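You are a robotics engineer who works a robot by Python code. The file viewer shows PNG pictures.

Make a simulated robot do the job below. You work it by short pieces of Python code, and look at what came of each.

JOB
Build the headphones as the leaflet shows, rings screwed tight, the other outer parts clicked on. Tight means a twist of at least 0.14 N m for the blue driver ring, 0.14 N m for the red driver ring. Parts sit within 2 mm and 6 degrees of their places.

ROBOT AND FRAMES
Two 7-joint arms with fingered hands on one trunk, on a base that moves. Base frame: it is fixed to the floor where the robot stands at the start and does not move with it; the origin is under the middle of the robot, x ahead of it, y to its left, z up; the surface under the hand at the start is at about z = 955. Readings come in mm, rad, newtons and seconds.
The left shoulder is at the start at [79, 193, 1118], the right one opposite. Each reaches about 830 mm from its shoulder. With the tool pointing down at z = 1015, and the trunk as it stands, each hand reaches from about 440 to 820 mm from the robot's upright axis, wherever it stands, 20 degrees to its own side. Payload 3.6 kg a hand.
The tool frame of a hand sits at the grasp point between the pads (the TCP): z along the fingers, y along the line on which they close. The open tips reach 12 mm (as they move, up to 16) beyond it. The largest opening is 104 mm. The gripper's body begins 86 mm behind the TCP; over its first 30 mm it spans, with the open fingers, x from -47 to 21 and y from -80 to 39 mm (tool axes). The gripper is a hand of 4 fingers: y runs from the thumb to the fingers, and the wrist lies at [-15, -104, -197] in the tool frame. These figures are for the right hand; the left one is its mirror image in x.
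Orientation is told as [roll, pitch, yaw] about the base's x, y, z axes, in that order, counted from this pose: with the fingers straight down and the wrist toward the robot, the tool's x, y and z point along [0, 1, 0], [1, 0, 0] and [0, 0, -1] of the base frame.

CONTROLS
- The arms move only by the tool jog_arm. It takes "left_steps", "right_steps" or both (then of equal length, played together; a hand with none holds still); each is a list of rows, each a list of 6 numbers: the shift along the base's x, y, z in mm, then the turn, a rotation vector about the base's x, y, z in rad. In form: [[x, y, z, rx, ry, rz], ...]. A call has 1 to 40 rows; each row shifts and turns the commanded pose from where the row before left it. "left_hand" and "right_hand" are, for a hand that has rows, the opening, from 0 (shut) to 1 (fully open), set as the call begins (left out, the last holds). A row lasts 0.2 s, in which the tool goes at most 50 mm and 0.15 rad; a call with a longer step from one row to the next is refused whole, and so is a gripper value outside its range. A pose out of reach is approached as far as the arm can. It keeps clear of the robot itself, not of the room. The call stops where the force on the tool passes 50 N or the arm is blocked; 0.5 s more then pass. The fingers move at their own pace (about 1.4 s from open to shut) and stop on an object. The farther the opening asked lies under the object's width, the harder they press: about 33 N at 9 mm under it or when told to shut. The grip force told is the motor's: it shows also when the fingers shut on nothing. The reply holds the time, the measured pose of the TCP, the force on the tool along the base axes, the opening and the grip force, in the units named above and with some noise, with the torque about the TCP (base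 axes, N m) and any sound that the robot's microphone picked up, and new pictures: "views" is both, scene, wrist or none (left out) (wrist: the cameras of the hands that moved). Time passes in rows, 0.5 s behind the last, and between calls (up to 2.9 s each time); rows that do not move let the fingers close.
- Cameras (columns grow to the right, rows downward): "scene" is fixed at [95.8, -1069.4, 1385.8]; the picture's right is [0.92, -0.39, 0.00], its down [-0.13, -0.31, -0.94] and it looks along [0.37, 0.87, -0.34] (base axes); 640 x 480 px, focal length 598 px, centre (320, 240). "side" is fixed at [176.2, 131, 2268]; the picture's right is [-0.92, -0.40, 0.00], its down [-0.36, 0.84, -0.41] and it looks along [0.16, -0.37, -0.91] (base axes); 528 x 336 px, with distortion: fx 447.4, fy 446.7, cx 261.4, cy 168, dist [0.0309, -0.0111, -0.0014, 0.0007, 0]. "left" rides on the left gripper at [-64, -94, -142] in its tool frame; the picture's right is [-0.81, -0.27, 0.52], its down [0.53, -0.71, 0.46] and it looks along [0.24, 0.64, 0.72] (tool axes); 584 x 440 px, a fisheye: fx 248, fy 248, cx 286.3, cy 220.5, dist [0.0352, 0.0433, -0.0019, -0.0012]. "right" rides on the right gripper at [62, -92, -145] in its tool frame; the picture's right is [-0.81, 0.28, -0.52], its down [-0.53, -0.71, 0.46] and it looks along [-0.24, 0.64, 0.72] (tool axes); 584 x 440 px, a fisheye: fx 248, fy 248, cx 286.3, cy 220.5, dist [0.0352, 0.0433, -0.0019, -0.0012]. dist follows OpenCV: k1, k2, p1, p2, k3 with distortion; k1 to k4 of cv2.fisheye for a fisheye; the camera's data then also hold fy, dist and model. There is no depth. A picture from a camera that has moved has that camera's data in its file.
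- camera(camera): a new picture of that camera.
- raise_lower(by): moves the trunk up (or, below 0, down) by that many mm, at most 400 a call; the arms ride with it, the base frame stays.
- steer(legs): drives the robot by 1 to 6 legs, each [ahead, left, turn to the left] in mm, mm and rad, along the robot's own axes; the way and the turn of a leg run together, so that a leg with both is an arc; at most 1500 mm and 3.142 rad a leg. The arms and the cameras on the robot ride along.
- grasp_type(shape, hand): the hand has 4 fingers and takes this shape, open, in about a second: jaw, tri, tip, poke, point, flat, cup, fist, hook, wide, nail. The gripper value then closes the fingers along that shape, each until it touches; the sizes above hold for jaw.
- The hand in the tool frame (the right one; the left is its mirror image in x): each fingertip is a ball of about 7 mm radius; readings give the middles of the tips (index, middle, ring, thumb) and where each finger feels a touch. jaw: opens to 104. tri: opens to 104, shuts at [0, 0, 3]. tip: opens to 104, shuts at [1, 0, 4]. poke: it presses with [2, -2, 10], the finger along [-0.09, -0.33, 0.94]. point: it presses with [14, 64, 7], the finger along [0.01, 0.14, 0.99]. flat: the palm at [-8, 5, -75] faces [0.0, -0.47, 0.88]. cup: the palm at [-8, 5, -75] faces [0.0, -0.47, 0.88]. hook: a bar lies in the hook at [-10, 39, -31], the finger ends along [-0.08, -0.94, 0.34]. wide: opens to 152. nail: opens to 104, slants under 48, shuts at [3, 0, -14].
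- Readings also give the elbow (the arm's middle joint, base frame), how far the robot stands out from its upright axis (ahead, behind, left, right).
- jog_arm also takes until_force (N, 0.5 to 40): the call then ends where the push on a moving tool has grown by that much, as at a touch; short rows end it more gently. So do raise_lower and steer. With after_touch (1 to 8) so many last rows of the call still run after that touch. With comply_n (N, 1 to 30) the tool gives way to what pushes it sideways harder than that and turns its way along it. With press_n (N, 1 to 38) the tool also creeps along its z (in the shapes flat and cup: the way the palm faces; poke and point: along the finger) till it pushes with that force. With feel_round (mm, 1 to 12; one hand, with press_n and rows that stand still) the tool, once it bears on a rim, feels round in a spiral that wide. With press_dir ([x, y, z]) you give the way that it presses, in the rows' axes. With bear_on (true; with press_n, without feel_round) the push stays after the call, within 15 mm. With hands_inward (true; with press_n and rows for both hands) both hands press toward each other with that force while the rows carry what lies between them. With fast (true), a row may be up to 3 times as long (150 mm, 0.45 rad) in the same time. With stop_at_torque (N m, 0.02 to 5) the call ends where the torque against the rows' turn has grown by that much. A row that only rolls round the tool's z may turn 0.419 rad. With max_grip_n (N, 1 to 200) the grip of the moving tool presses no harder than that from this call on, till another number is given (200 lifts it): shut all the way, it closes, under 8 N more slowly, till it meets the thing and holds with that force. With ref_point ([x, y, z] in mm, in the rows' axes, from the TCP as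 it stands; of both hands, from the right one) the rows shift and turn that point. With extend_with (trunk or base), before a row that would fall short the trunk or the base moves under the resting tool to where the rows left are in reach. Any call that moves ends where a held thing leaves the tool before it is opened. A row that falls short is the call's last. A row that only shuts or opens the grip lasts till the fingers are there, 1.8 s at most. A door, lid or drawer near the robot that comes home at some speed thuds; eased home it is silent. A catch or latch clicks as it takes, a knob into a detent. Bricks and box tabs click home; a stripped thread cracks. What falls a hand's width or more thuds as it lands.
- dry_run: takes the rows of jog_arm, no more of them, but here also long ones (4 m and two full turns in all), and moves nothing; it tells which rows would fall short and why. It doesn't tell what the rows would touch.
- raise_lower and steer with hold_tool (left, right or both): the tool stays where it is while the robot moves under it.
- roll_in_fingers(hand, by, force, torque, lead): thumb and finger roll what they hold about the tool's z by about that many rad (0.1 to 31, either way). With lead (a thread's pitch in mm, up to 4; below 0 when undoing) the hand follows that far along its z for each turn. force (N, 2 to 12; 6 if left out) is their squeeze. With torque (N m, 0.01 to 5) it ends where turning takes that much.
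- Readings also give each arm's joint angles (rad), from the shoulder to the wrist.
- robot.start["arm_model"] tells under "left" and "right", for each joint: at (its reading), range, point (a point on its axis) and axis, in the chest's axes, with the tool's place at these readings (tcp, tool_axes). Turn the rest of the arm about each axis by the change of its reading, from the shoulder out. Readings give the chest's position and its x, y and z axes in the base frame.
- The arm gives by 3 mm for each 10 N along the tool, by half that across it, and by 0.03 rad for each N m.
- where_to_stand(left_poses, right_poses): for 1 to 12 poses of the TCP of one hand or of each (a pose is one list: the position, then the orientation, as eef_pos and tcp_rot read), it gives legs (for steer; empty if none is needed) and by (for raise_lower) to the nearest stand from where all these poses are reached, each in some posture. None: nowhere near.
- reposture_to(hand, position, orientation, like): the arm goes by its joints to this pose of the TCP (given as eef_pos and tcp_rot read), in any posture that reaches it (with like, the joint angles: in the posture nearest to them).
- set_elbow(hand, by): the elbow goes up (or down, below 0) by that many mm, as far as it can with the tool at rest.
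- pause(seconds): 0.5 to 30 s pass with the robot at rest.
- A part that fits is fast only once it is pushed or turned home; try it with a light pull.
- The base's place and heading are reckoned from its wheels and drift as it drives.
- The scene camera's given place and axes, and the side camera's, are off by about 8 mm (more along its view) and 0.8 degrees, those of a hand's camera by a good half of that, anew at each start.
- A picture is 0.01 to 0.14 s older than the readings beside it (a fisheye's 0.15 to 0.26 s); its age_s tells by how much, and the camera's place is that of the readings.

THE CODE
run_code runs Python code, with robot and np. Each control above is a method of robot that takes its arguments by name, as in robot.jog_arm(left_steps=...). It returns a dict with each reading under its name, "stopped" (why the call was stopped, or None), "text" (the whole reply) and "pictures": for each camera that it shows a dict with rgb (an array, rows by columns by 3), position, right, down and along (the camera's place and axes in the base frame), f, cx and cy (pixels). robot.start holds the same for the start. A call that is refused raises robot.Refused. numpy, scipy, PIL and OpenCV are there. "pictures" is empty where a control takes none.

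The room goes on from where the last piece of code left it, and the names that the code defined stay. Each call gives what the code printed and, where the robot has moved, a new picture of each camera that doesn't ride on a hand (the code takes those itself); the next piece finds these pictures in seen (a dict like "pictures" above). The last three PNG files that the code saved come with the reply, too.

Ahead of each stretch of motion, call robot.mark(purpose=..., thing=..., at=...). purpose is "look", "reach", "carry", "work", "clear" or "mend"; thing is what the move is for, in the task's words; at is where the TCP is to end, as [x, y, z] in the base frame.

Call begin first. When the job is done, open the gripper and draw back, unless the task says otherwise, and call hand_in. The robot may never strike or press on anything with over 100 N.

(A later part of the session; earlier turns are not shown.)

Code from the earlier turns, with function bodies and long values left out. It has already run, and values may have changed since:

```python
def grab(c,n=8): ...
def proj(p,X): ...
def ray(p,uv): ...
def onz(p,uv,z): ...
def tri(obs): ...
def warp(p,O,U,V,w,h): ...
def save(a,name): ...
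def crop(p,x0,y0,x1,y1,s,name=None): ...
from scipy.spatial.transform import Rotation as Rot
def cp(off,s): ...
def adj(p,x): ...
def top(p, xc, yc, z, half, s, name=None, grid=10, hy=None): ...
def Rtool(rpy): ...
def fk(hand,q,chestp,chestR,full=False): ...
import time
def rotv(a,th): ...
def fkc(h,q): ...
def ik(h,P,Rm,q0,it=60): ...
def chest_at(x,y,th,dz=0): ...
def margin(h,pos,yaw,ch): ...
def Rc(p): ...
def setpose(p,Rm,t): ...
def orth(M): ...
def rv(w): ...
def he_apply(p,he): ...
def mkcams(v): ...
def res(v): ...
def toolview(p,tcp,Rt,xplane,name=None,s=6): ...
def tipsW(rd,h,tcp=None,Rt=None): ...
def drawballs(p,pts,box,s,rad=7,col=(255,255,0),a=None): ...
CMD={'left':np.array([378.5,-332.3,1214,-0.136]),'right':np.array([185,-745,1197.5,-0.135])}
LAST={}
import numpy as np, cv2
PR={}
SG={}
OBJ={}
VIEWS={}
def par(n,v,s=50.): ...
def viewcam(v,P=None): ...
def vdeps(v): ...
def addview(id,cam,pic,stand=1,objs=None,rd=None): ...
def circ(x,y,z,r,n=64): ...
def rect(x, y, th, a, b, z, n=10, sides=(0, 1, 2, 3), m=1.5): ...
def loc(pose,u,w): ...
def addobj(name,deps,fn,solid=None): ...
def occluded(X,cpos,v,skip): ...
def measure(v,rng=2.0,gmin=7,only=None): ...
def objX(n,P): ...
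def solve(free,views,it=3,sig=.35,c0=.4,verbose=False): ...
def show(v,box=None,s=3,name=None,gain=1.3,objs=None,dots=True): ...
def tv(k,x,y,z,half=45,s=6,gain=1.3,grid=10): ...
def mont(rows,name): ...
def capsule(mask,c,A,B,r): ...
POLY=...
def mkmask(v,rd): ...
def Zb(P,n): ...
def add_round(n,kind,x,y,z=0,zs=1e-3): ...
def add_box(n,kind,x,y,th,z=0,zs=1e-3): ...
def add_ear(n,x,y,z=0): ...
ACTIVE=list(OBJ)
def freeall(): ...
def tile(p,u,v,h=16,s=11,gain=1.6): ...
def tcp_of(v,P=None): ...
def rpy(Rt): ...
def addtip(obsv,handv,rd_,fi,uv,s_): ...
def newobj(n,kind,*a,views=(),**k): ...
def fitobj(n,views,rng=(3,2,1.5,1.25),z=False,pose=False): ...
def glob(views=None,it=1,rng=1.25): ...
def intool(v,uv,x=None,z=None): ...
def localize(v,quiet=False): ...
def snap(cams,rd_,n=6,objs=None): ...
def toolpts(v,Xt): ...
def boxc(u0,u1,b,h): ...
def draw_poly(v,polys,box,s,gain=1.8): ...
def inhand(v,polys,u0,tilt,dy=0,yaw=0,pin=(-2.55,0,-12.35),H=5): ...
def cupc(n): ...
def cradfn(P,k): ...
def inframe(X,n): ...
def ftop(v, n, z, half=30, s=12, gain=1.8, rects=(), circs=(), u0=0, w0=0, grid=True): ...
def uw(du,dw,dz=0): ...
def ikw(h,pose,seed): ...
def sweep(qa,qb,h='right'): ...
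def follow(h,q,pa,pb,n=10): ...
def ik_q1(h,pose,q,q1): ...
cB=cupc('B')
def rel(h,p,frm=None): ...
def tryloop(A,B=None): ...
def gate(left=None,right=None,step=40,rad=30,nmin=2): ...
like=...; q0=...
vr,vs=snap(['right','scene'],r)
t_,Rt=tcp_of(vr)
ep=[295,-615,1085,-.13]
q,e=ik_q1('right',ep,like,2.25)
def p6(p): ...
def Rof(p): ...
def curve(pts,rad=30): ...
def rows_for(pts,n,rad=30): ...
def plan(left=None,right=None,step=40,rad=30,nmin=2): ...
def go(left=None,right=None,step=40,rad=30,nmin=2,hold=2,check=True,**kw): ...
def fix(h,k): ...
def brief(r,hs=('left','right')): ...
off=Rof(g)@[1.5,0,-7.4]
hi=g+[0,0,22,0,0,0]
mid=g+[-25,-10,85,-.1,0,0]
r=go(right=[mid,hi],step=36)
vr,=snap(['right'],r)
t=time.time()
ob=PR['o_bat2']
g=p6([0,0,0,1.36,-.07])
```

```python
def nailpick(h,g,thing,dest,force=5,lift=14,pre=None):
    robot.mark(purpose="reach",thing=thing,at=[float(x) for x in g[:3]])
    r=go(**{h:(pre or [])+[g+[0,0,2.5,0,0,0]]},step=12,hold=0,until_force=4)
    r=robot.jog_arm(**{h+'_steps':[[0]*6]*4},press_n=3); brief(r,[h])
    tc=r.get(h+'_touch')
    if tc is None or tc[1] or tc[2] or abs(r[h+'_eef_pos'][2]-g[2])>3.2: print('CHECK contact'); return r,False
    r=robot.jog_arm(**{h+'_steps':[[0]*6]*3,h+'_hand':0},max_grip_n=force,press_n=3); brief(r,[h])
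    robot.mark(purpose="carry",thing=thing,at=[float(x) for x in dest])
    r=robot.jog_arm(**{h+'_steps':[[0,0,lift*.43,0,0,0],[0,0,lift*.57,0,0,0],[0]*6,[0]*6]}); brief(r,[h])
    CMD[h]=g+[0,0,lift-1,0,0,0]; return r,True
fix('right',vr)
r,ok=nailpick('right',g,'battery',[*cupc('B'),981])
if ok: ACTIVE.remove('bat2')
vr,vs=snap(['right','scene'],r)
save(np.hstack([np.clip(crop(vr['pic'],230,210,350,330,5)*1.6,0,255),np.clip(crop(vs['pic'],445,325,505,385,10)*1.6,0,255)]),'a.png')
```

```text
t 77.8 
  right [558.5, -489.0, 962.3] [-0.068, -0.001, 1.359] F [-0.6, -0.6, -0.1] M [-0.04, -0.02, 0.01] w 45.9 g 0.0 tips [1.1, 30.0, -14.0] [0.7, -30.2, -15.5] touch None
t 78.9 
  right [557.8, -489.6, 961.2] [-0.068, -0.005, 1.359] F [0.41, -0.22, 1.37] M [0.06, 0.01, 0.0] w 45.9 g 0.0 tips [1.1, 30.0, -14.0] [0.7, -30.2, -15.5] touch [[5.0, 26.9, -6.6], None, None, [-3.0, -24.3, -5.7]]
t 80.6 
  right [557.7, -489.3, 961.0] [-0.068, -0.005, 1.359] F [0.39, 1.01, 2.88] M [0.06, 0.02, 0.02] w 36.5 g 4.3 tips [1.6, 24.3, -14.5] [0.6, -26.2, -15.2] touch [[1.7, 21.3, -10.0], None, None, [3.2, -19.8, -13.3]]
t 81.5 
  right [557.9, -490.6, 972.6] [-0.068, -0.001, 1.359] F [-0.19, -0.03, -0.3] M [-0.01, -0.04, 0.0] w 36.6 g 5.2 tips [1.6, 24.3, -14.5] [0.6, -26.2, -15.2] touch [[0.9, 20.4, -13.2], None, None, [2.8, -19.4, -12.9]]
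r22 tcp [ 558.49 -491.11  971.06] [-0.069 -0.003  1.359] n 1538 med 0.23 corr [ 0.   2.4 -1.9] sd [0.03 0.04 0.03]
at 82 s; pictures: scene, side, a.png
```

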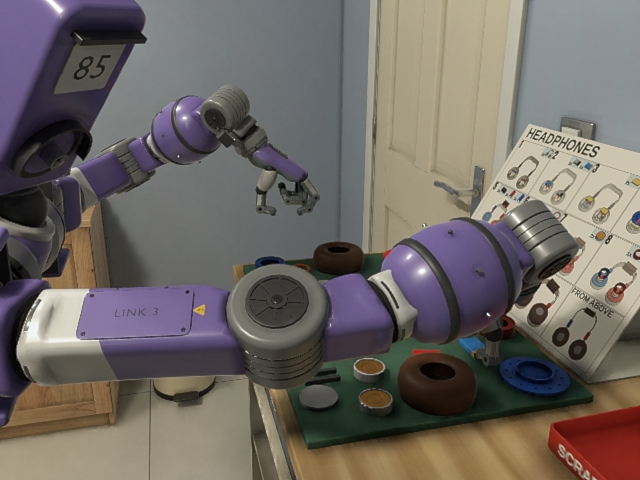

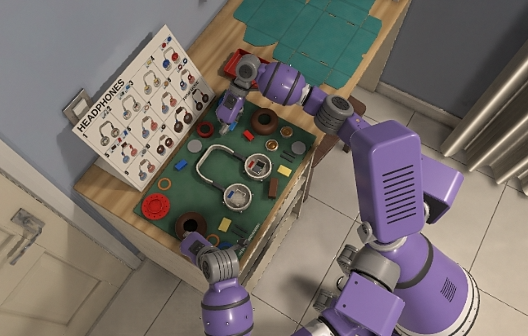

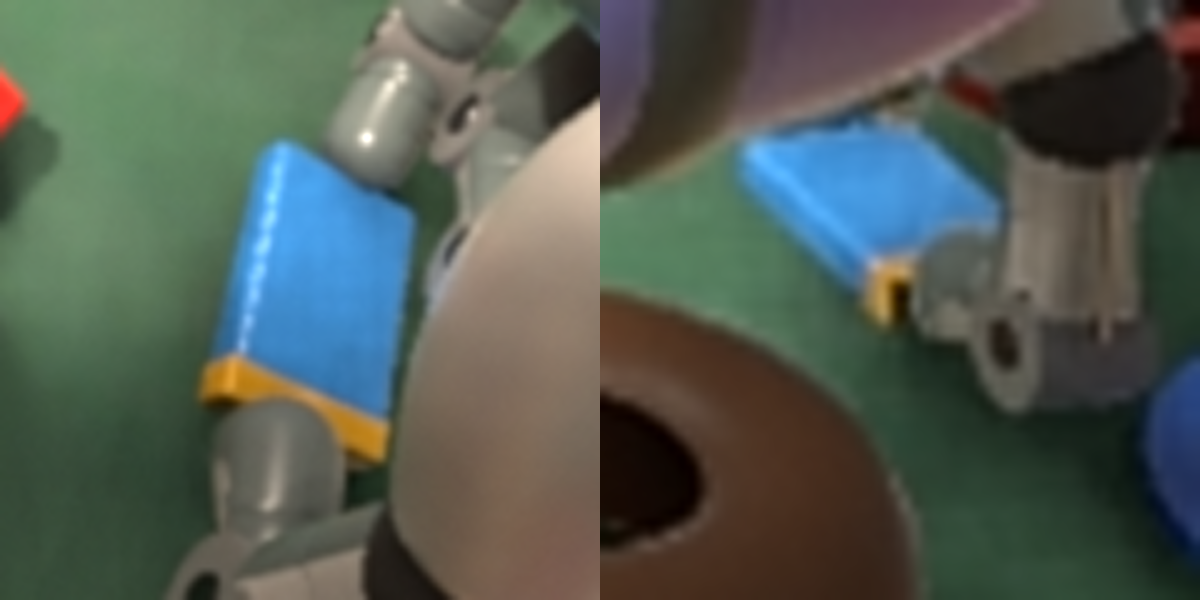

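```python
_mk=mkmask
def mkmask(v,rd):
    _mk(v,rd)
    if v['cam'] in('left','right'):
        h=v['cam']; c=viewcam(v); m=np.zeros_like(v['mask']); t_,Rt=tcp_of(v); ft=np.array(rd[h+'_fingertips'])
        for i in (0,3): capsule(m,c,t_+Rt@ft[i],t_+Rt@(ft[i]+([0,12,-6] if i==0 else [0,-20,-3]) if ft[i,2]<-5 else ft[i]+([0,6,-20] if i==0 else [0,-6,-20])),8.8)
        for i in (1,2):
            if ft[i,2]>-25: capsule(m,c,t_+Rt@ft[i],t_+Rt@(ft[i]+[0,6,-20]),8.5)
        q=POLY.copy()
        if h=='right': q[:,0]=2*286.3-q[:,0]+5; q[:,1]+=8; q[[0,-1],0]=590
        cv2.fillPoly(m,[q.round().astype(np.int32)],1); v['mask2']=m
src=open('lib.py').read()
src=src.replace("""        if v['mask'] is not None and not OBJ[n].get('held'):
            ok&=v['mask'][""","""        mk=v.get('mask2') if OBJ[n].get('held') else v['mask']
        if mk is not None:
            ok&=mk[""").replace("        ok&=~occluded(X,c['position'],v,n)","        if not OBJ[n].get('held'): ok&=~occluded(X,c['position'],v,n)")
open('lib.py','w').write(src); exec(src[src.index('def measure'):src.index('def objX')])
HELD={}
def heldfit(kind,v,cen=None,yaw=None,zs=1e-3,rng=(2,1.5,1.25),views=()):
    # cen: bottom centre in the tool frame; yaw: part yaw minus hand yaw
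    h=v['cam']; t_,Rt=tcp_of(v); hy=rpy(Rt)[2]
    if cen is None: cen,yaw=HELD[h]['cen'],HELD[h]['yaw']
    X=t_+Rt@np.array(cen,float); n='held_'+v['id']; mkmask(v,v['rd'])
    a=(X[0],X[1]) if yaw is None else (X[0],X[1],hy+yaw)
    newobj(n,kind,*a,z=X[2]-PR['zm'][0],zs=zs,views=[v,*views]); OBJ[n]['held']=True
    fitobj(n,[v,*views],rng=rng,z=zs>.01); o=PR['o_'+n]; X=np.r_[o[:2],Zb(PR,n)]
    HELD[h]=dict(cen=Rt.T@(X-t_),yaw=None if yaw is None else o[2]-hy,name=n,X=X); print('in hand',HELD[h]['cen'].round(2),HELD[h]['yaw'])
    for w_ in (v,*views): w_['objs'].remove(n); w_['E']=[e for e in w_['E'] if e['obj']!=n]
    return n
def placepose(h,xy,z,yaw,lean=0,pitch=0):
    H=HELD[h]; g=p6([0,0,0,yaw-(H['yaw'] or 0),lean,pitch]); g[:3]=np.r_[xy,PR['zm'][0]+z]-Rof(g)@H['cen']; return g
n=heldfit('bat',vr,[.8,.4,-6.4],.14)
TH=PR['frame'][2]; fix('right',vr); c=CMD['right']
hi=placepose('right',cupc('B'),28,TH+np.pi/2,-.07); print(hi)
robot.mark(purpose="carry",thing="battery",at=(hi[:3]-[0,0,7]).tolist())
r=go(right=[c+[-8,5,45,0,0,0],hi+[0,0,22,0,0,0],hi],step=36,rad=22)
vr,vl,vs=snap(['right','left','scene'],r); n=heldfit('bat',vr); print(inframe(HELD['right']['X'],'B'),PR['o_'+n][2]-TH-np.pi/2)
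zb=PR['z_'+n][0]
save(np.hstack([ftop(vr,'B',zb+6,28,9,1.5,[(0,0,12,19.8)]),ftop(vr,'B',zb,28,9,1.5,[(0,0,12,19.8)]),ftop(vl,'B',zb+6,28,9,1.5,[(0,0,12,19.8)])]),'a.png')
```

```text
held_r22 [ 556.758 -490.47     1.505] z [10.071] sd [0.152 0.287 0.012] n 11 med 0.24
in hand [ 1.39  0.28 -6.44] 0.1458347053374378
[ 432.93  -268.943  988.99     1.29    -0.07     0.   ]
t 84.4 
  right [433.8, -267.6, 990.1] [-0.072, -0.004, 1.294] F [0.26, 0.04, -0.25] M [0.02, -0.02, 0.0] w 36.5 g 5.1 tips [1.6, 24.3, -14.5] [1.7, -25.7, -14.3] touch [[1.7, 20.2, -13.4], None, None, [3.1, -19.1, -13.4]]
r23 tcp [ 432.43 -266.85  990.79] [-0.072 -0.002  1.293] n 749 med 0.16 corr [-1.2  2.8 -0.3] sd [0.03 0.04 0.04]
l23 tcp [ 439.46  -63.14 1050.08] [ 0.     0.001 -0.3  ] n 1045 med 0.16 corr [-0.1 -0.5 -0.2] sd [0.08 0.06 0.13]
held_r23 [ 430.258 -266.311    1.397] z [29.799] sd [0.112 0.205 0.01 ] n 15 med 0.1
in hand [ 1.77 -0.07 -6.47] 0.10456598957199459
[-1.23  1.7 ] -0.038730806727124145
at 84 s; pictures: scene, side, a.png
```

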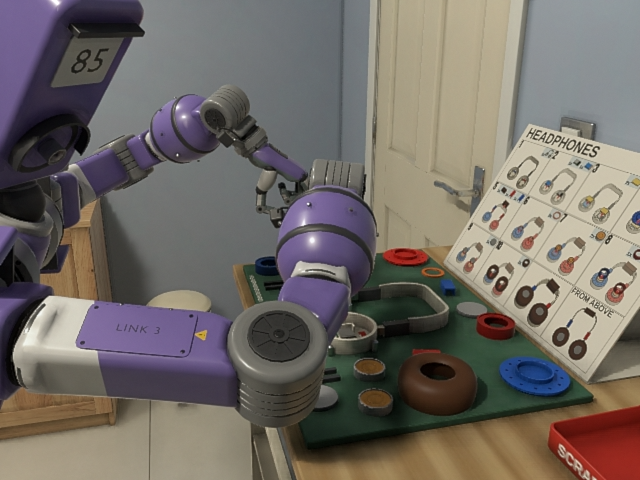

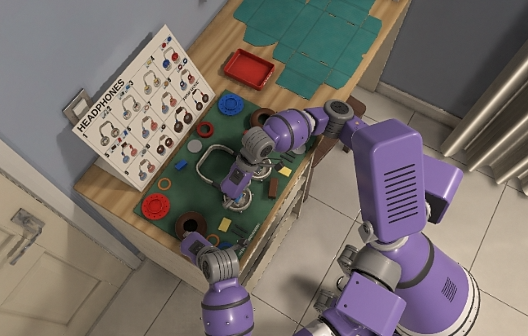

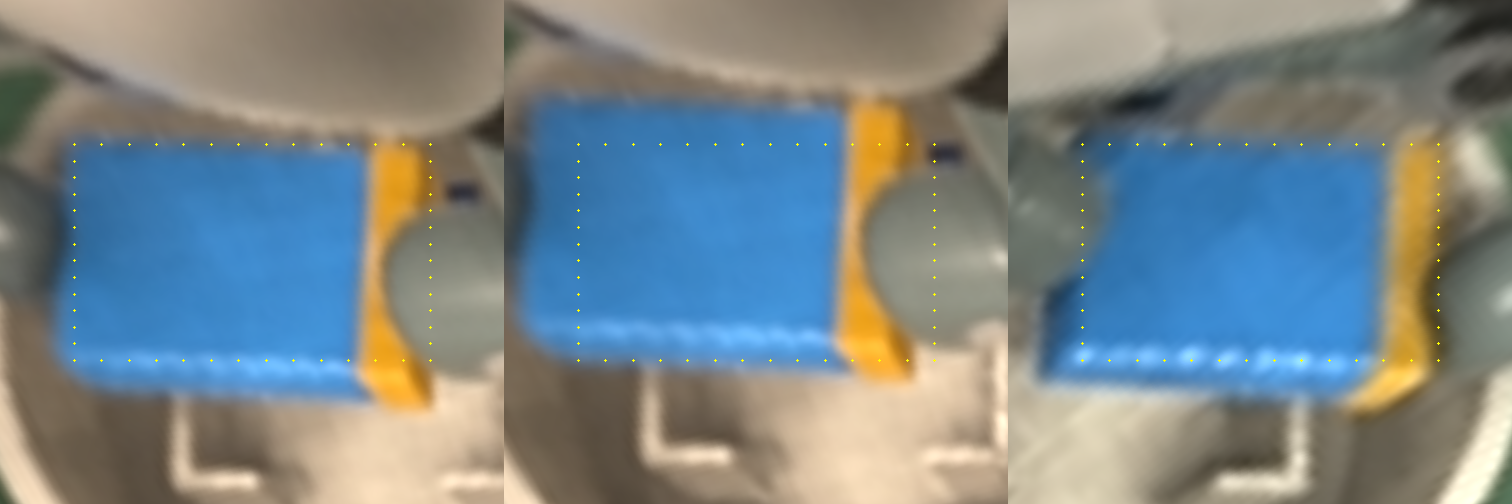

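```python
def setheld(v,n,u,w,z,yaw=None):
    h=v['cam']; t_,Rt=tcp_of(v); X=np.r_[cupc(n)+uw(u,w)[:2],PR['zm'][0]+z]
    HELD[h]=dict(cen=Rt.T@(X-t_),yaw=None if yaw is None else PR['frame'][2]+yaw-rpy(Rt)[2]); print('in hand',HELD[h])
def heldnow(v,n):
    h=v['cam']; t_,Rt=tcp_of(v); X=t_+Rt@HELD[h]['cen']; e=inframe(X,n); z=X[2]-PR['zm'][0]
    print('part at u,w',e,'z',round(z,2),'yaw',None if HELD[h]['yaw'] is None else round(rpy(Rt)[2]+HELD[h]['yaw']-PR['frame'][2],3)); return e,z
setheld(vr,'B',0,1.1,zb+.3,np.pi/2-.036); fix('right',vr)
g=placepose('right',cupc('B'),21.3,TH+np.pi/2,-.07)
r=go(right=[g],step=6)
vr,vl=snap(['right','left'],r); e,zb=heldnow(vr,'B')
save(np.hstack([ftop(vr,'B',zb+6.6,28,9,1.5,[(0,0,13,20)]),ftop(vr,'B',13.6,28,9,1.3,[(0,0,13.8,20.8)]),ftop(vl,'B',zb+6.6,28,9,1.5,[(0,0,13,20)])]),'a.png')
```

```text
in hand {'cen': array([ 0.449, -0.487, -6.676]), 'yaw': np.float64(0.1072967962991187)}
t 85.7 
  right [432.8, -268.2, 982.8] [-0.07, -0.004, 1.32] F [-0.03, -0.42, -0.35] M [-0.01, 0.02, 0.01] w 36.5 g 4.4 tips [1.6, 24.3, -14.5] [1.7, -25.7, -14.3] touch [[1.0, 19.6, -12.8], None, None, [2.4, -19.5, -13.0]]
r24 tcp [ 431.92 -268.55  981.61] [-0.072 -0.004  1.32 ] n 752 med 0.18 corr [ 0.3  1.5 -0.3] sd [0.03 0.03 0.04]
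l24 tcp [ 439.29  -62.87 1050.04] [ 0.     0.001 -0.299] n 1059 med 0.17 corr [-0.2 -0.3 -0.1] sd [0.08 0.06 0.13]
part at u,w [-0.26 -0.7 ] z 20.91 yaw 1.562
at 86 s; pictures: scene, side, a.png
```

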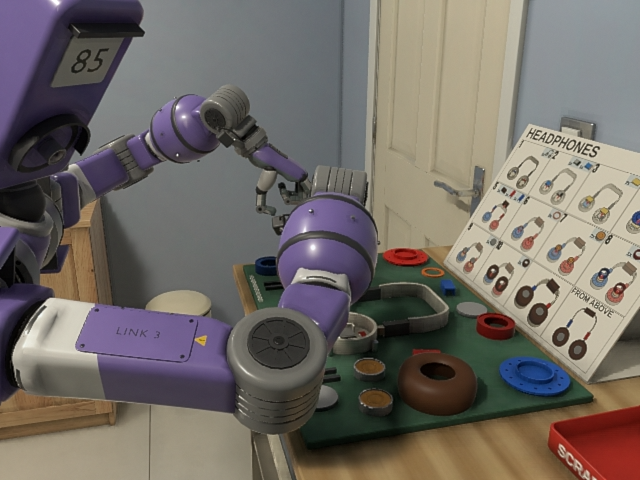

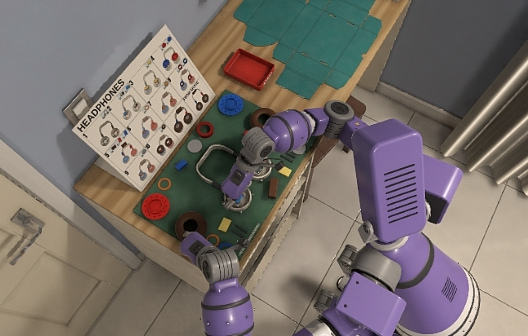

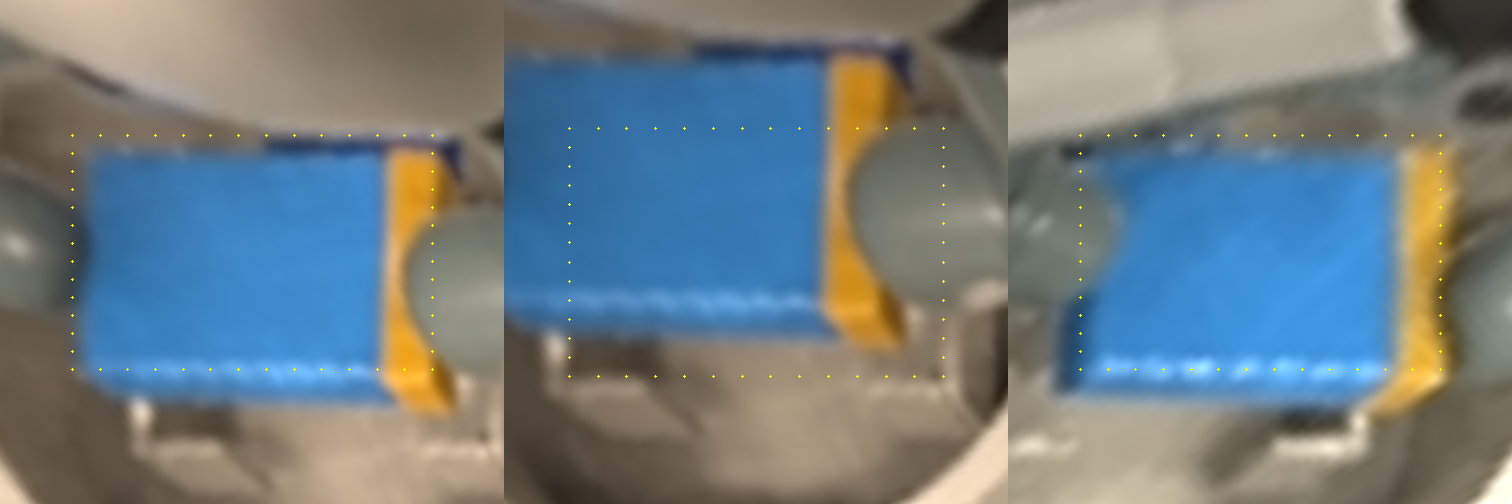

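```python
setheld(vr,'B',-1.05,-1.0,zb,np.pi/2-.008); fix('right',vr)
def trim(h,n,z,yaw,lean=0,tol=.45,tries=2,u=0,w=0):
    for i in range(tries):
        g=placepose(h,cupc(n)+uw(u,w)[:2],z,yaw,lean); 
        if HELD[h]['yaw'] is None: pass
        d=g-CMD[h]; r=robot.jog_arm(**{h+'_steps':[[*map(float,d[:3]),0,0,float(d[3])],[0]*6,[0]*6]}); LAST['r']=r; CMD[h]=g
        v,=snap([h],r); e,zb=heldnow(v,n); fix(h,v)
        if abs(e-[u,w]).max()<tol: return v,True
    return v,False
vr,ok=trim('right','B',20.9,TH+np.pi/2,-.07); e,zb=heldnow(vr,'B')
a=ftop(vr,'B',zb+6.6,28,9,1.5,[(0,0,13,20)])
if ok:
    robot.mark(purpose="clear",thing="battery",at=(CMD['right'][:3]+[0,0,20]).tolist())
    r=robot.jog_arm(right_steps=[[0]*6]*3,right_hand=0.435); brief(r,['right'])
    vr,vl=snap(['right','left'],r)
    a=np.hstack([a,ftop(vr,'B',9.5,28,9,1.5,[(0,0,13,20)]),ftop(vl,'B',9.5,28,9,1.5,[(0,0,13,20)])])
save(a,'a.png')
```

```text
in hand {'cen': array([ 1.193, -0.879, -6.731]), 'yaw': np.float64(0.10828016278315977)}
r25 tcp [ 432.13 -267.83  981.52] [-0.072 -0.004  1.329] n 753 med 0.19 corr [-0.6  2.4 -0.5] sd [0.03 0.03 0.04]
part at u,w [-0.93 -0.28] z 20.82 yaw 1.571
r26 tcp [ 433.19 -268.17  981.49] [-0.072 -0.003  1.329] n 749 med 0.18 corr [ 1.   2.4 -0.5] sd [0.03 0.03 0.04]
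part at u,w [ 0.16 -0.46] z 20.79 yaw 1.571
part at u,w [ 0.16 -0.46] z 20.79 yaw 1.571
at 87 s; pictures: scene, side, a.png
```

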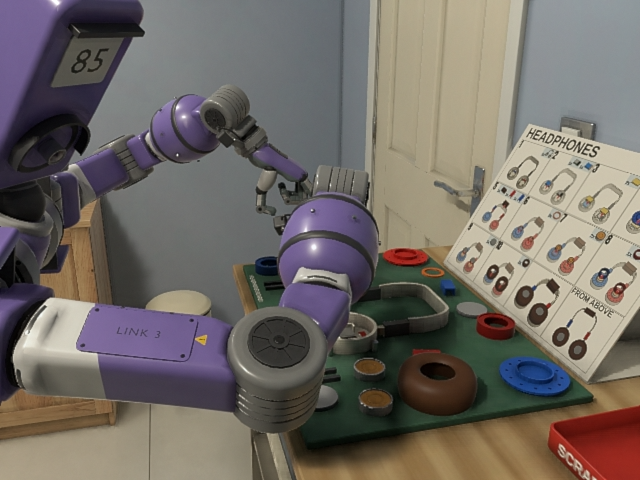

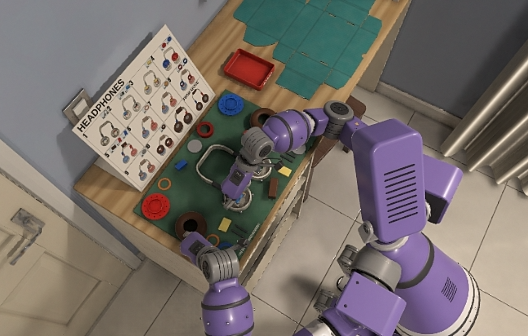

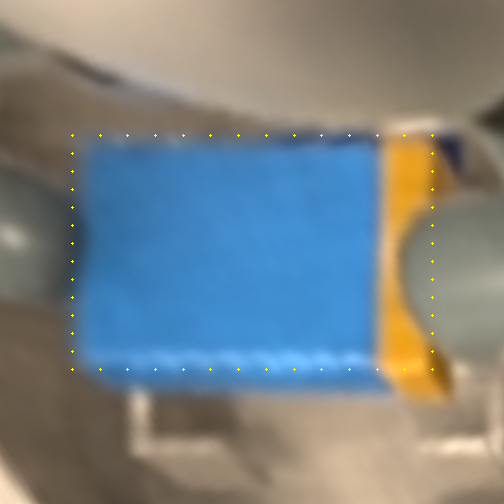

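```python
robot.mark(purpose="clear",thing="battery",at=(CMD['right'][:3]+[0,0,20]).tolist())
r=robot.jog_arm(right_steps=[[0]*6]*3,right_hand=0.435); brief(r,['right'])
vr,vl=snap(['right','left'],r)
save(np.hstack([ftop(vr,'B',9.5,32,8,1.5,[(0,0,13,20)]),ftop(vl,'B',9.5,32,8,1.5,[(0,0,13,20)])]),'a.png')
print({k:PR[k].round(2).tolist() for k in ['o_foamL','o_foamR','S_foam','o_hpad','S_pad','o_railL','o_railR','S_rail','o_gasN','o_earL','o_drv1','o_discN']})
```

```text
t 88.6 
  right [433.9, -269.1, 982.2] [-0.071, -0.003, 1.33] F [0.06, 0.02, 0.06] M [0.01, -0.01, -0.01] w 44.5 g 0.0 tips [0.7, 30.2, -13.3] [0.2, -29.7, -14.8] touch None
r27 tcp [ 433.16 -268.12  981.57] [-0.072 -0.003  1.328] n 746 med 0.18 corr [ 1.   2.5 -0.5] sd [0.03 0.03 0.04]
l27 tcp [ 439.26  -62.88 1050.05] [ 0.     0.001 -0.299] n 1050 med 0.16 corr [-0.3 -0.3 -0.1] sd [0.08 0.06 0.13]
{'o_foamL': [432.01, -176.03, 1.55], 'o_foamR': [334.88, -411.81, -0.09], 'S_foam': [19.88, 12.85, 5.55], 'o_hpad': [342.81, -338.79, 1.85], 'S_pad': [30.37, 11.57, 25.66], 'o_railL': [382.93, -176.82, -0.13], 'o_railR': [344.75, -461.51, -0.14], 'S_rail': [23.0, 1.9, 3.73, 9.21], 'o_gasN': [444.62, -117.32], 'o_earL': [524.0, -128.0], 'o_drv1': [405.93, -477.09], 'o_discN': [324.01, -505.54]}
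at 89 s; pictures: scene, side, a.png
```

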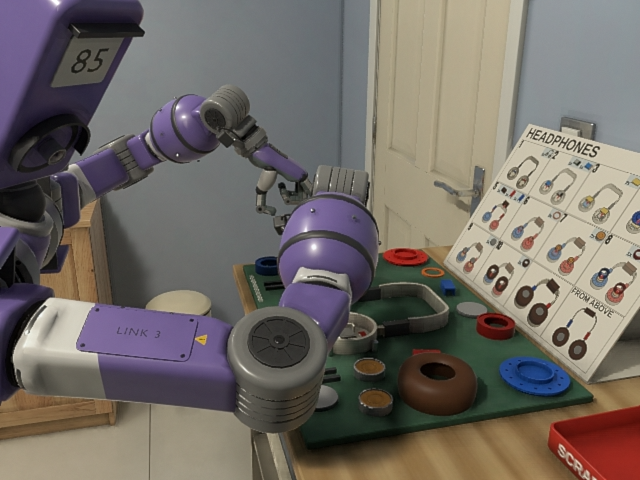

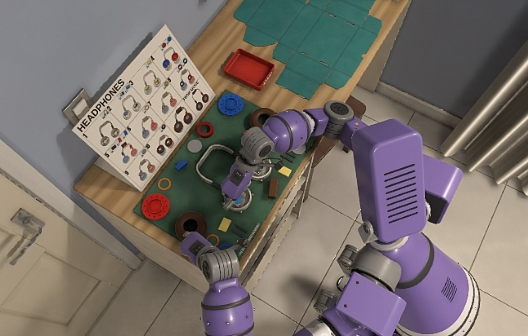

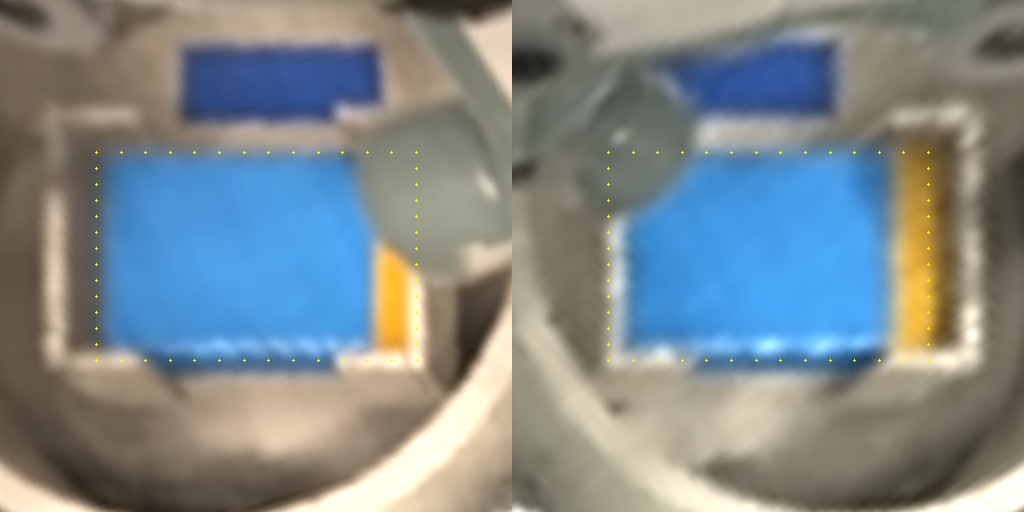

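```python
def nailpose(h,xy,yaw,px=None,lean=0):
    g=p6([0,0,0,yaw,lean]); px=(1.3 if h=='right' else -2.0) if px is None else px
    g[:3]=np.r_[xy,PR['zm'][0]]-Rof(g)@[px,0,-6.9]; return g
fix('right',vr); fix('left',vl)
for n in ['markB','markR','cradB','cradR']:
    if n in ACTIVE: ACTIVE.remove(n)
o=PR['o_foamR']; gR=nailpose('right',loc(o,-.7,-4.5),o[2]-.17)
o=PR['o_foamL']; gL=nailpose('left',np.array(o[:2])+[0,-1.5],o[2]-np.pi/2-.03)
print(gR,gL); c=CMD['right']
robot.mark(purpose="reach",thing="foam pads",at=gR[:3].tolist())
r=go(right=[c+[0,0,45,0,0,0],gR+[0,0,62,0,0,0],gR+[0,0,24,0,0,0]],left=[gL+[0,15,62,0,0,0],gL+[0,0,24,0,0,0]],step=36,rad=25,left_hand=.32,right_hand=.44)
vr,vl=snap(['right','left'],r); fitobj('foamR',[vr,VIEWS['l11'],VIEWS['l1'],VIEWS['s0']],rng=(1.5,1.25)); fitobj('foamL',[vl,VIEWS['l3'],VIEWS['l17'],VIEWS['r0']],rng=(1.5,1.25))
save(np.hstack([show(vr,(190,190,350,370),4.5,dots=False,gain=1.3),show(vl,(220,190,380,370),4.5,dots=False,gain=1.3)]),'a.png')
```

```text
[ 333.442 -417.484  960.419   -0.261    0.       0.   ] [ 432.102 -175.531  960.419   -0.046    0.       0.   ]
t 93.5 
  left [435.2, -175.1, 983.2] [-0.002, 0.002, -0.049] F [0.23, -0.21, -0.07] M [0.01, 0.0, 0.02] w 32.8 g 0.1 tips [-1.3, 24.2, -13.0] [-0.8, -25.0, -15.1] touch None
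  right [335.8, -417.6, 984.1] [-0.001, -0.002, -0.258] F [0.08, 0.13, -0.24] M [0.01, 0.0, -0.03] w 45.2 g 0.1 tips [0.7, 30.2, -13.3] [1.3, -31.2, -14.7] touch None
r28 tcp [ 334.59 -419.56  984.7 ] [-0.003 -0.001 -0.258] n 1198 med 0.15 corr [-1.   1.4  0.8] sd [0.06 0.04 0.07]
l28 tcp [ 433.26 -175.62  983.72] [-0.001  0.002 -0.048] n 1310 med 0.14 corr [-0.6 -0.3 -0.1] sd [0.03 0.03 0.04]
foamR [ 334.89  -411.817   -0.092] z [-0.] sd [0.045 0.045 0.003] n 180 med 0.1
foamL [ 432.075 -175.952    1.555] z [0.] sd [0.062 0.081 0.005] n 126 med 0.09
at 94 s; pictures: scene, side, a.png
```

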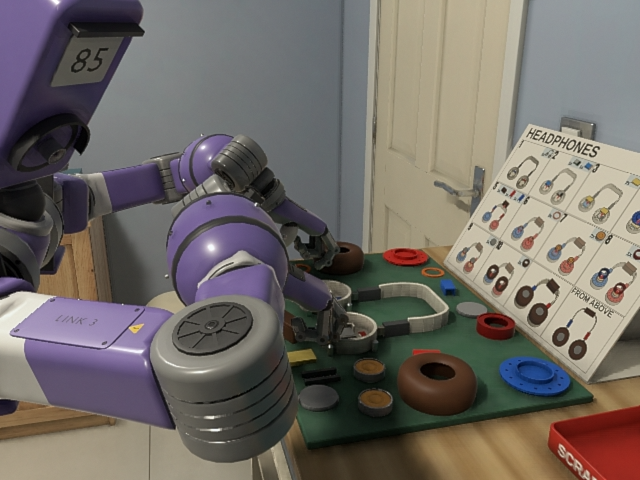

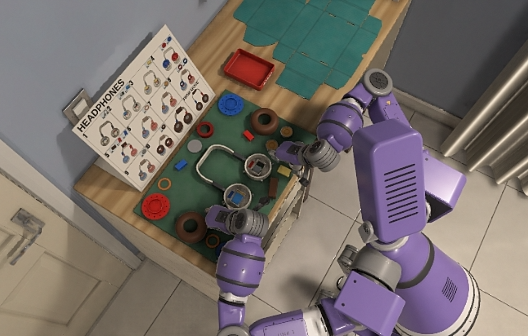

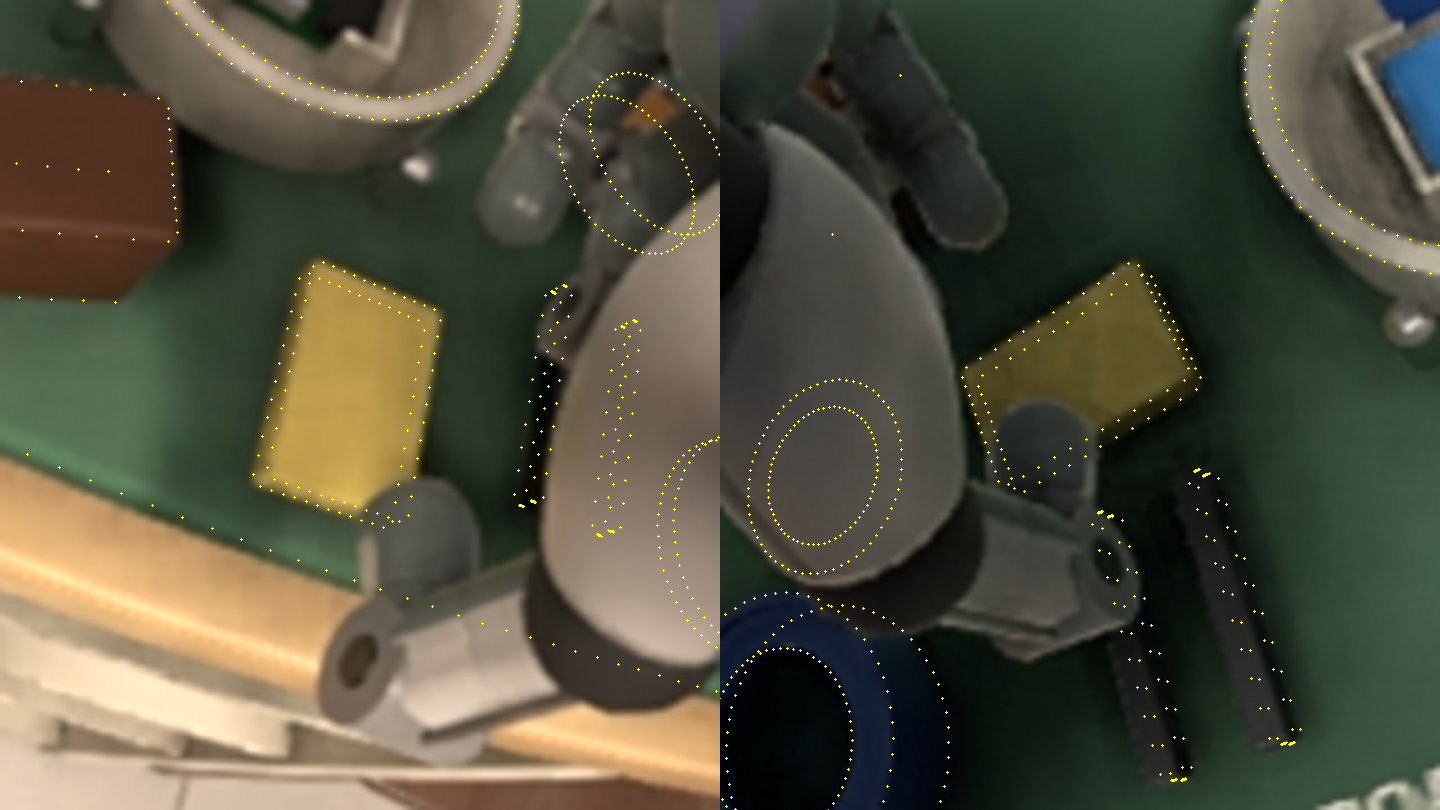

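```python
fix('right',vr); fix('left',vl)
pin=onz(viewcam(vr),np.array([282,227.]),PR['zm'][0]+14); print('pin in tool',Rof(gR).T@(pin-gR[:3]))
r,ok=nailpick('right',gR,'foam pad',[*cupc('R'),981])
if ok:
    ACTIVE.remove('foamR'); vr,=snap(['right'],r)
    t_,Rt=tcp_of(vr); o=PR['o_foamR']
    def mkmask(v,rd):
        _mk(v,rd)
        if v['cam'] in('left','right'):
            h=v['cam']; c=viewcam(v); m=np.zeros_like(v['mask']); t_,Rt=tcp_of(v); ft=np.array(rd[h+'_fingertips'])
            for i in (0,3): capsule(m,c,t_+Rt@ft[i],t_+Rt@(ft[i]+([0,12,-6] if i==0 else [0,-20,-3]) if ft[i,2]<-5 else ft[i]+([0,6,-20] if i==0 else [0,-6,-20])),8.5)
            for i in (1,2):
                if ft[i,2]>-25: capsule(m,c,t_+Rt@ft[i],t_+Rt@(ft[i]+[0,6,-20]),8.5)
            q=np.array([(0,184),(160,176),(216,156),(240,166),(240,212),(262,228),(270,255),(274,290),(272,312),(258,326),(230,318),(190,314),(166,342),(126,440),(0,440)],float)
            if h=='right': q[:,0]=2*286.3-q[:,0]+3; q[:,1]+=6; q[[0,-1],0]=590
            cv2.fillPoly(m,[q.round().astype(np.int32)],1); v['mask2']=m
    n=heldfit('foam',vr,Rof(gR).T@(np.r_[o[:2],PR['zm'][0]]-gR[:3]),o[2]-gR[3])
    vr['E']=[]; vr['objs'].append(n); measure(vr,1.25); vr['objs'].remove(n)
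    show(vr,(230,210,350,330),6,'a.png',objs=[n]); vr['E']=[e for e in vr['E'] if e['obj']!=n]
```

```text
pin in tool [ 13.809  39.607 -20.9  ]
t 94.7 
  right [334.9, -414.7, 963.2] [-0.002, -0.001, -0.256] F [0.0, 0.4, 0.4] M [0.01, 0.0, -0.01] w 45.2 g 0.1 tips [0.7, 30.2, -13.3] [1.3, -31.2, -14.7] touch None
t 96.0 
  right [334.2, -415.0, 961.1] [0.001, -0.001, -0.259] F [-0.12, 0.18, 2.02] M [0.02, 0.07, -0.05] w 45.5 g 0.0 tips [0.7, 30.2, -13.3] [1.3, -31.2, -14.7] touch [[5.0, 27.1, -6.0], None, None, [-1.7, -25.6, -5.9]]
t 97.1 
  right [334.4, -415.1, 960.8] [-0.001, -0.003, -0.259] F [1.28, -0.41, 2.84] M [0.0, -0.07, 0.0] w 37.8 g 5.4 tips [2.1, 26.2, -14.1] [1.5, -26.2, -15.2] touch [[2.8, 21.0, -10.7], None, None, [1.2, -20.6, -13.6]]
t 98.1 
  right [333.6, -414.7, 973.6] [-0.003, -0.001, -0.257] F [0.28, 0.44, 0.04] M [-0.02, -0.03, 0.03] w 36.9 g 4.0 tips [2.1, 26.2, -14.1] [0.9, -25.5, -14.7] touch [[0.4, 21.3, -12.8], None, None, [1.5, -19.8, -13.2]]
r29 tcp [ 331.8  -417.    973.15] [-0.003 -0.001 -0.257] n 1143 med 0.18 corr [-2.3  0.1 -0. ] sd [0.07 0.05 0.08]
held_r29 [ 332.922 -410.999   -0.123] z [12.714] sd [0.154 0.077 0.006] n 27 med 0.11
in hand [ 6.07 -0.43 -6.9 ] 0.13331001511252932
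at 98 s; pictures: scene, side, a.png
```

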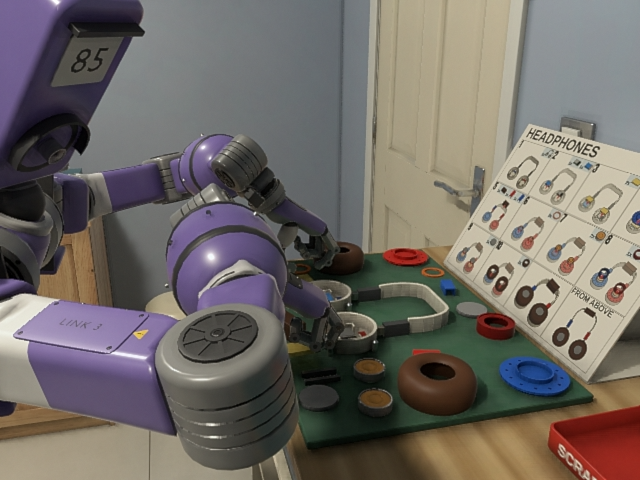

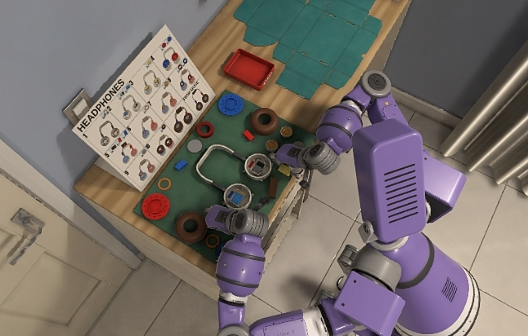

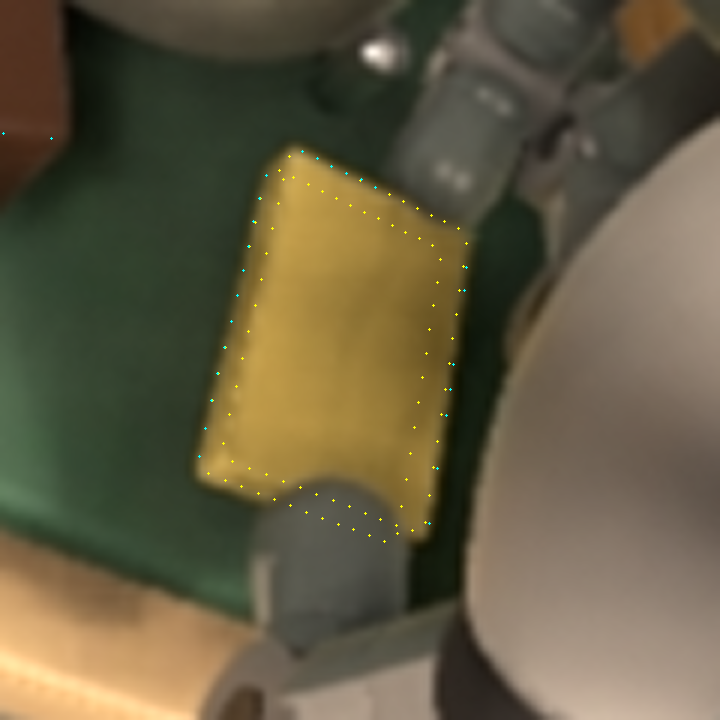

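```python
fix('right',vr); c=CMD['right']; TH=PR['frame'][2]
g=placepose('right',cupc('R'),23,TH+np.pi/2)
robot.mark(purpose="carry",thing="foam pad",at=(g[:3]-[0,0,2]).tolist())
r=go(right=[c+[0,0,32,.05,0,0],g+[0,0,22,0,0,0],g],step=36,rad=18)
vr,vl=snap(['right','left'],r); n=heldfit('foam',vr); e,zb=heldnow(vr,'R')
vr,ok=trim('right','R',21,TH+np.pi/2,tries=2,tol=.5); n=heldfit('foam',vr); e,zb=heldnow(vr,'R')
save(np.hstack([ftop(vr,'R',zb+5.6,28,9,1.3,[(0,0,12.9,19.9)]),ftop(vr,'R',zb,28,9,1.3,[(0,0,12.9,19.9)]),ftop(vr,'R',13.6,28,9,1.3,[(0,0,13.8,20.8)])]),'a.png')
```

```text
t 102.4 
  right [424.2, -387.1, 983.0] [0.003, -0.006, 1.294] F [0.21, 0.49, -0.25] M [-0.01, 0.01, 0.02] w 35.7 g 4.8 tips [1.8, 24.7, -12.3] [0.9, -25.5, -14.7] touch [[1.0, 20.1, -10.8], None, None, [2.9, -18.9, -13.7]]
r30 tcp [ 423.36 -387.29  981.91] [ 0.005 -0.004  1.295] n 849 med 0.19 corr [0.1 2.1 0.2] sd [0.03 0.04 0.05]
l30 tcp [ 433.21 -175.73  983.52] [-0.001  0.002 -0.048] n 1045 med 0.15 corr [-0.6 -0.5 -0.4] sd [0.03 0.03 0.04]
held_r30 [ 416.867 -386.737    1.408] z [21.525] sd [0.062 0.126 0.006] n 31 med 0.11
in hand [ 6.43 -1.21 -6.9 ] 0.1125414527839026
part at u,w [1.66 0.75] z 21.52 yaw 1.543
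r31 tcp [ 423.24 -386.98  980.19] [ 0.003 -0.003  1.321] n 802 med 0.18 corr [ 2.   1.1 -0.4] sd [0.03 0.04 0.05]
part at u,w [1.5  0.88] z 19.79 yaw 1.568
r32 tcp [ 422.06 -387.57  982.11] [ 0.004 -0.003  1.32 ] n 819 med 0.19 corr [ 0.9  1.1 -0.7] sd [0.03 0.03 0.05]
part at u,w [0.42 0.15] z 21.71 yaw 1.567
held_r32 [ 415.598 -387.061    1.432] z [21.711] sd [0.062 0.123 0.006] n 31 med 0.1
in hand [ 6.41 -1.1  -6.9 ] 0.11233859014333625
part at u,w [0.45 0.26] z 21.71 yaw 1.567
at 104 s; pictures: scene, side, a.png
```

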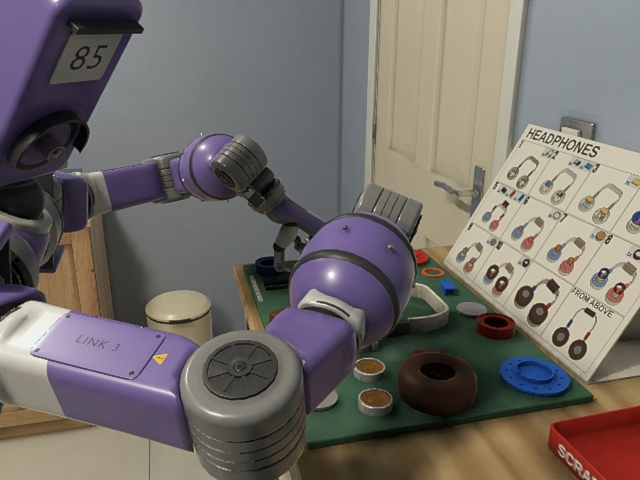

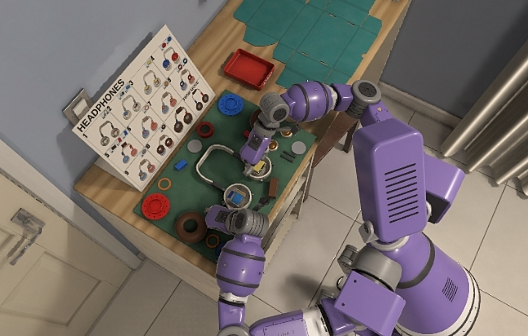

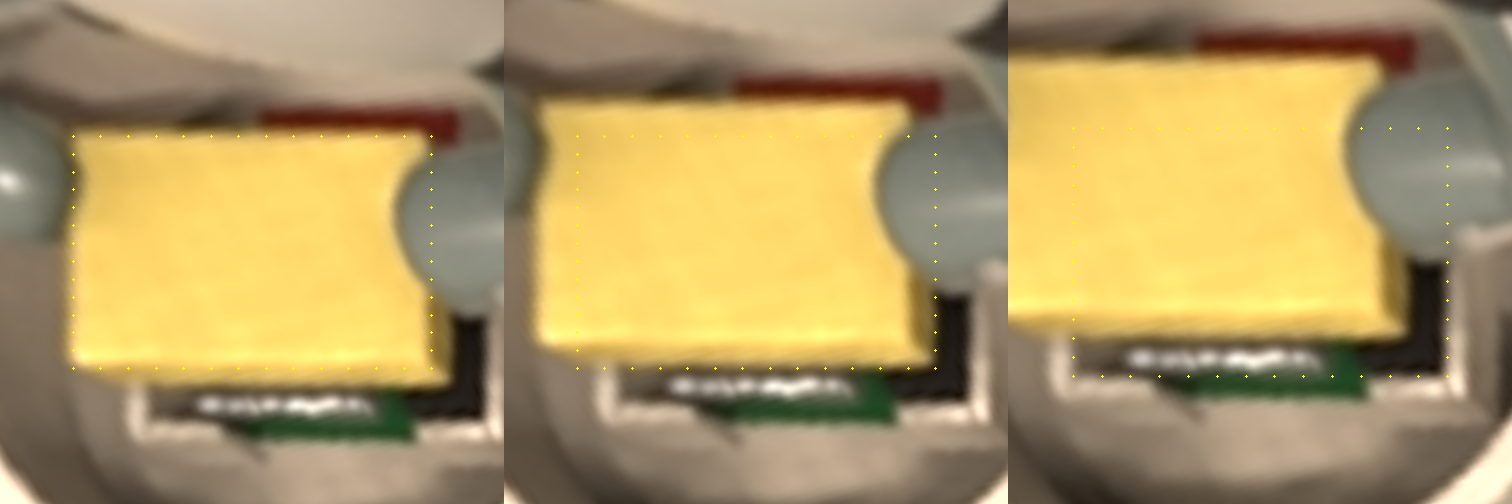

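```python
r=LAST['r']; brief(r,['right']); vl,=snap(['left'],r)
save(np.hstack([ftop(vl,'R',zb+5.6,28,9,1.3,[(0,0,12.9,19.9)]),ftop(vl,'R',zb,28,9,1.3,[(0,0,12.9,19.9)]),ftop(vl,'R',13.6,28,9,1.3,[(0,0,13.8,20.8)])]),'a.png')
```

```text
t 103.8 
  right [422.1, -387.5, 983.8] [0.002, -0.007, 1.318] F [-0.06, 0.57, -0.33] M [0.02, -0.03, 0.0] w 35.7 g 5.4 tips [1.8, 24.7, -12.3] [0.9, -25.5, -14.7] touch [[1.4, 19.1, -12.2], None, None, [3.0, -19.5, -12.0]]
l33 tcp [ 433.2  -175.6   983.96] [-0.001  0.002 -0.048] n 1053 med 0.15 corr [-0.8 -0.3  0. ] sd [0.03 0.03 0.04]
at 104 s; pictures: a.png
```

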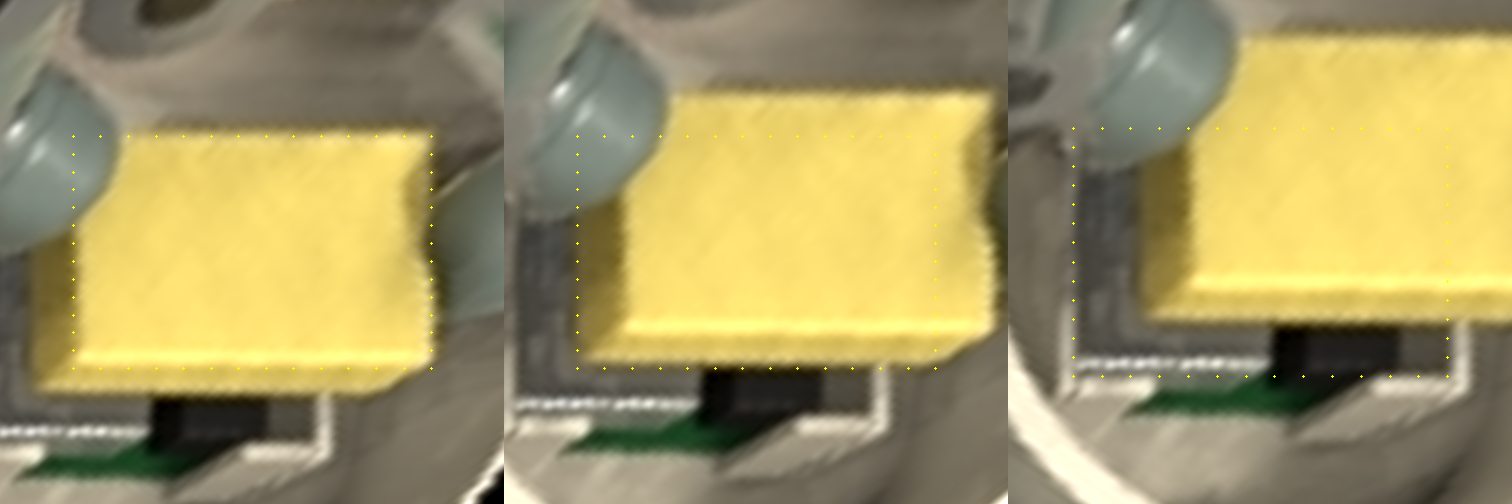

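```python
robot.mark(purpose="clear",thing="foam pad",at=(CMD['right'][:3]+[0,0,40]).tolist())
r=robot.jog_arm(right_steps=[[0]*6]*3,right_hand=0.435); brief(r,['right'])
vr,vl=snap(['right','left'],r)
a=np.hstack([ftop(vr,'R',14.2,30,8,1.3,[(0,0,12.9,19.9)]),ftop(vl,'R',14.2,30,8,1.3,[(0,0,12.9,19.9)])]); save(a,'a.png')
```

```text
t 105.4 
  right [422.1, -387.4, 983.7] [0.001, -0.004, 1.321] F [-0.11, 0.05, 0.22] M [0.02, 0.01, 0.03] w 44.2 g 0.0 tips [0.6, 30.1, -12.8] [1.1, -29.7, -15.6] touch None
r34 tcp [ 421.99 -387.51  982.23] [ 0.003 -0.003  1.32 ] n 806 med 0.19 corr [ 0.9  1.1 -0.5] sd [0.03 0.04 0.05]
l34 tcp [ 433.23 -175.59  983.95] [-0.001  0.002 -0.048] n 1050 med 0.15 corr [-0.7 -0.3  0. ] sd [0.03 0.03 0.04]
at 105 s; pictures: scene, side, a.png
```

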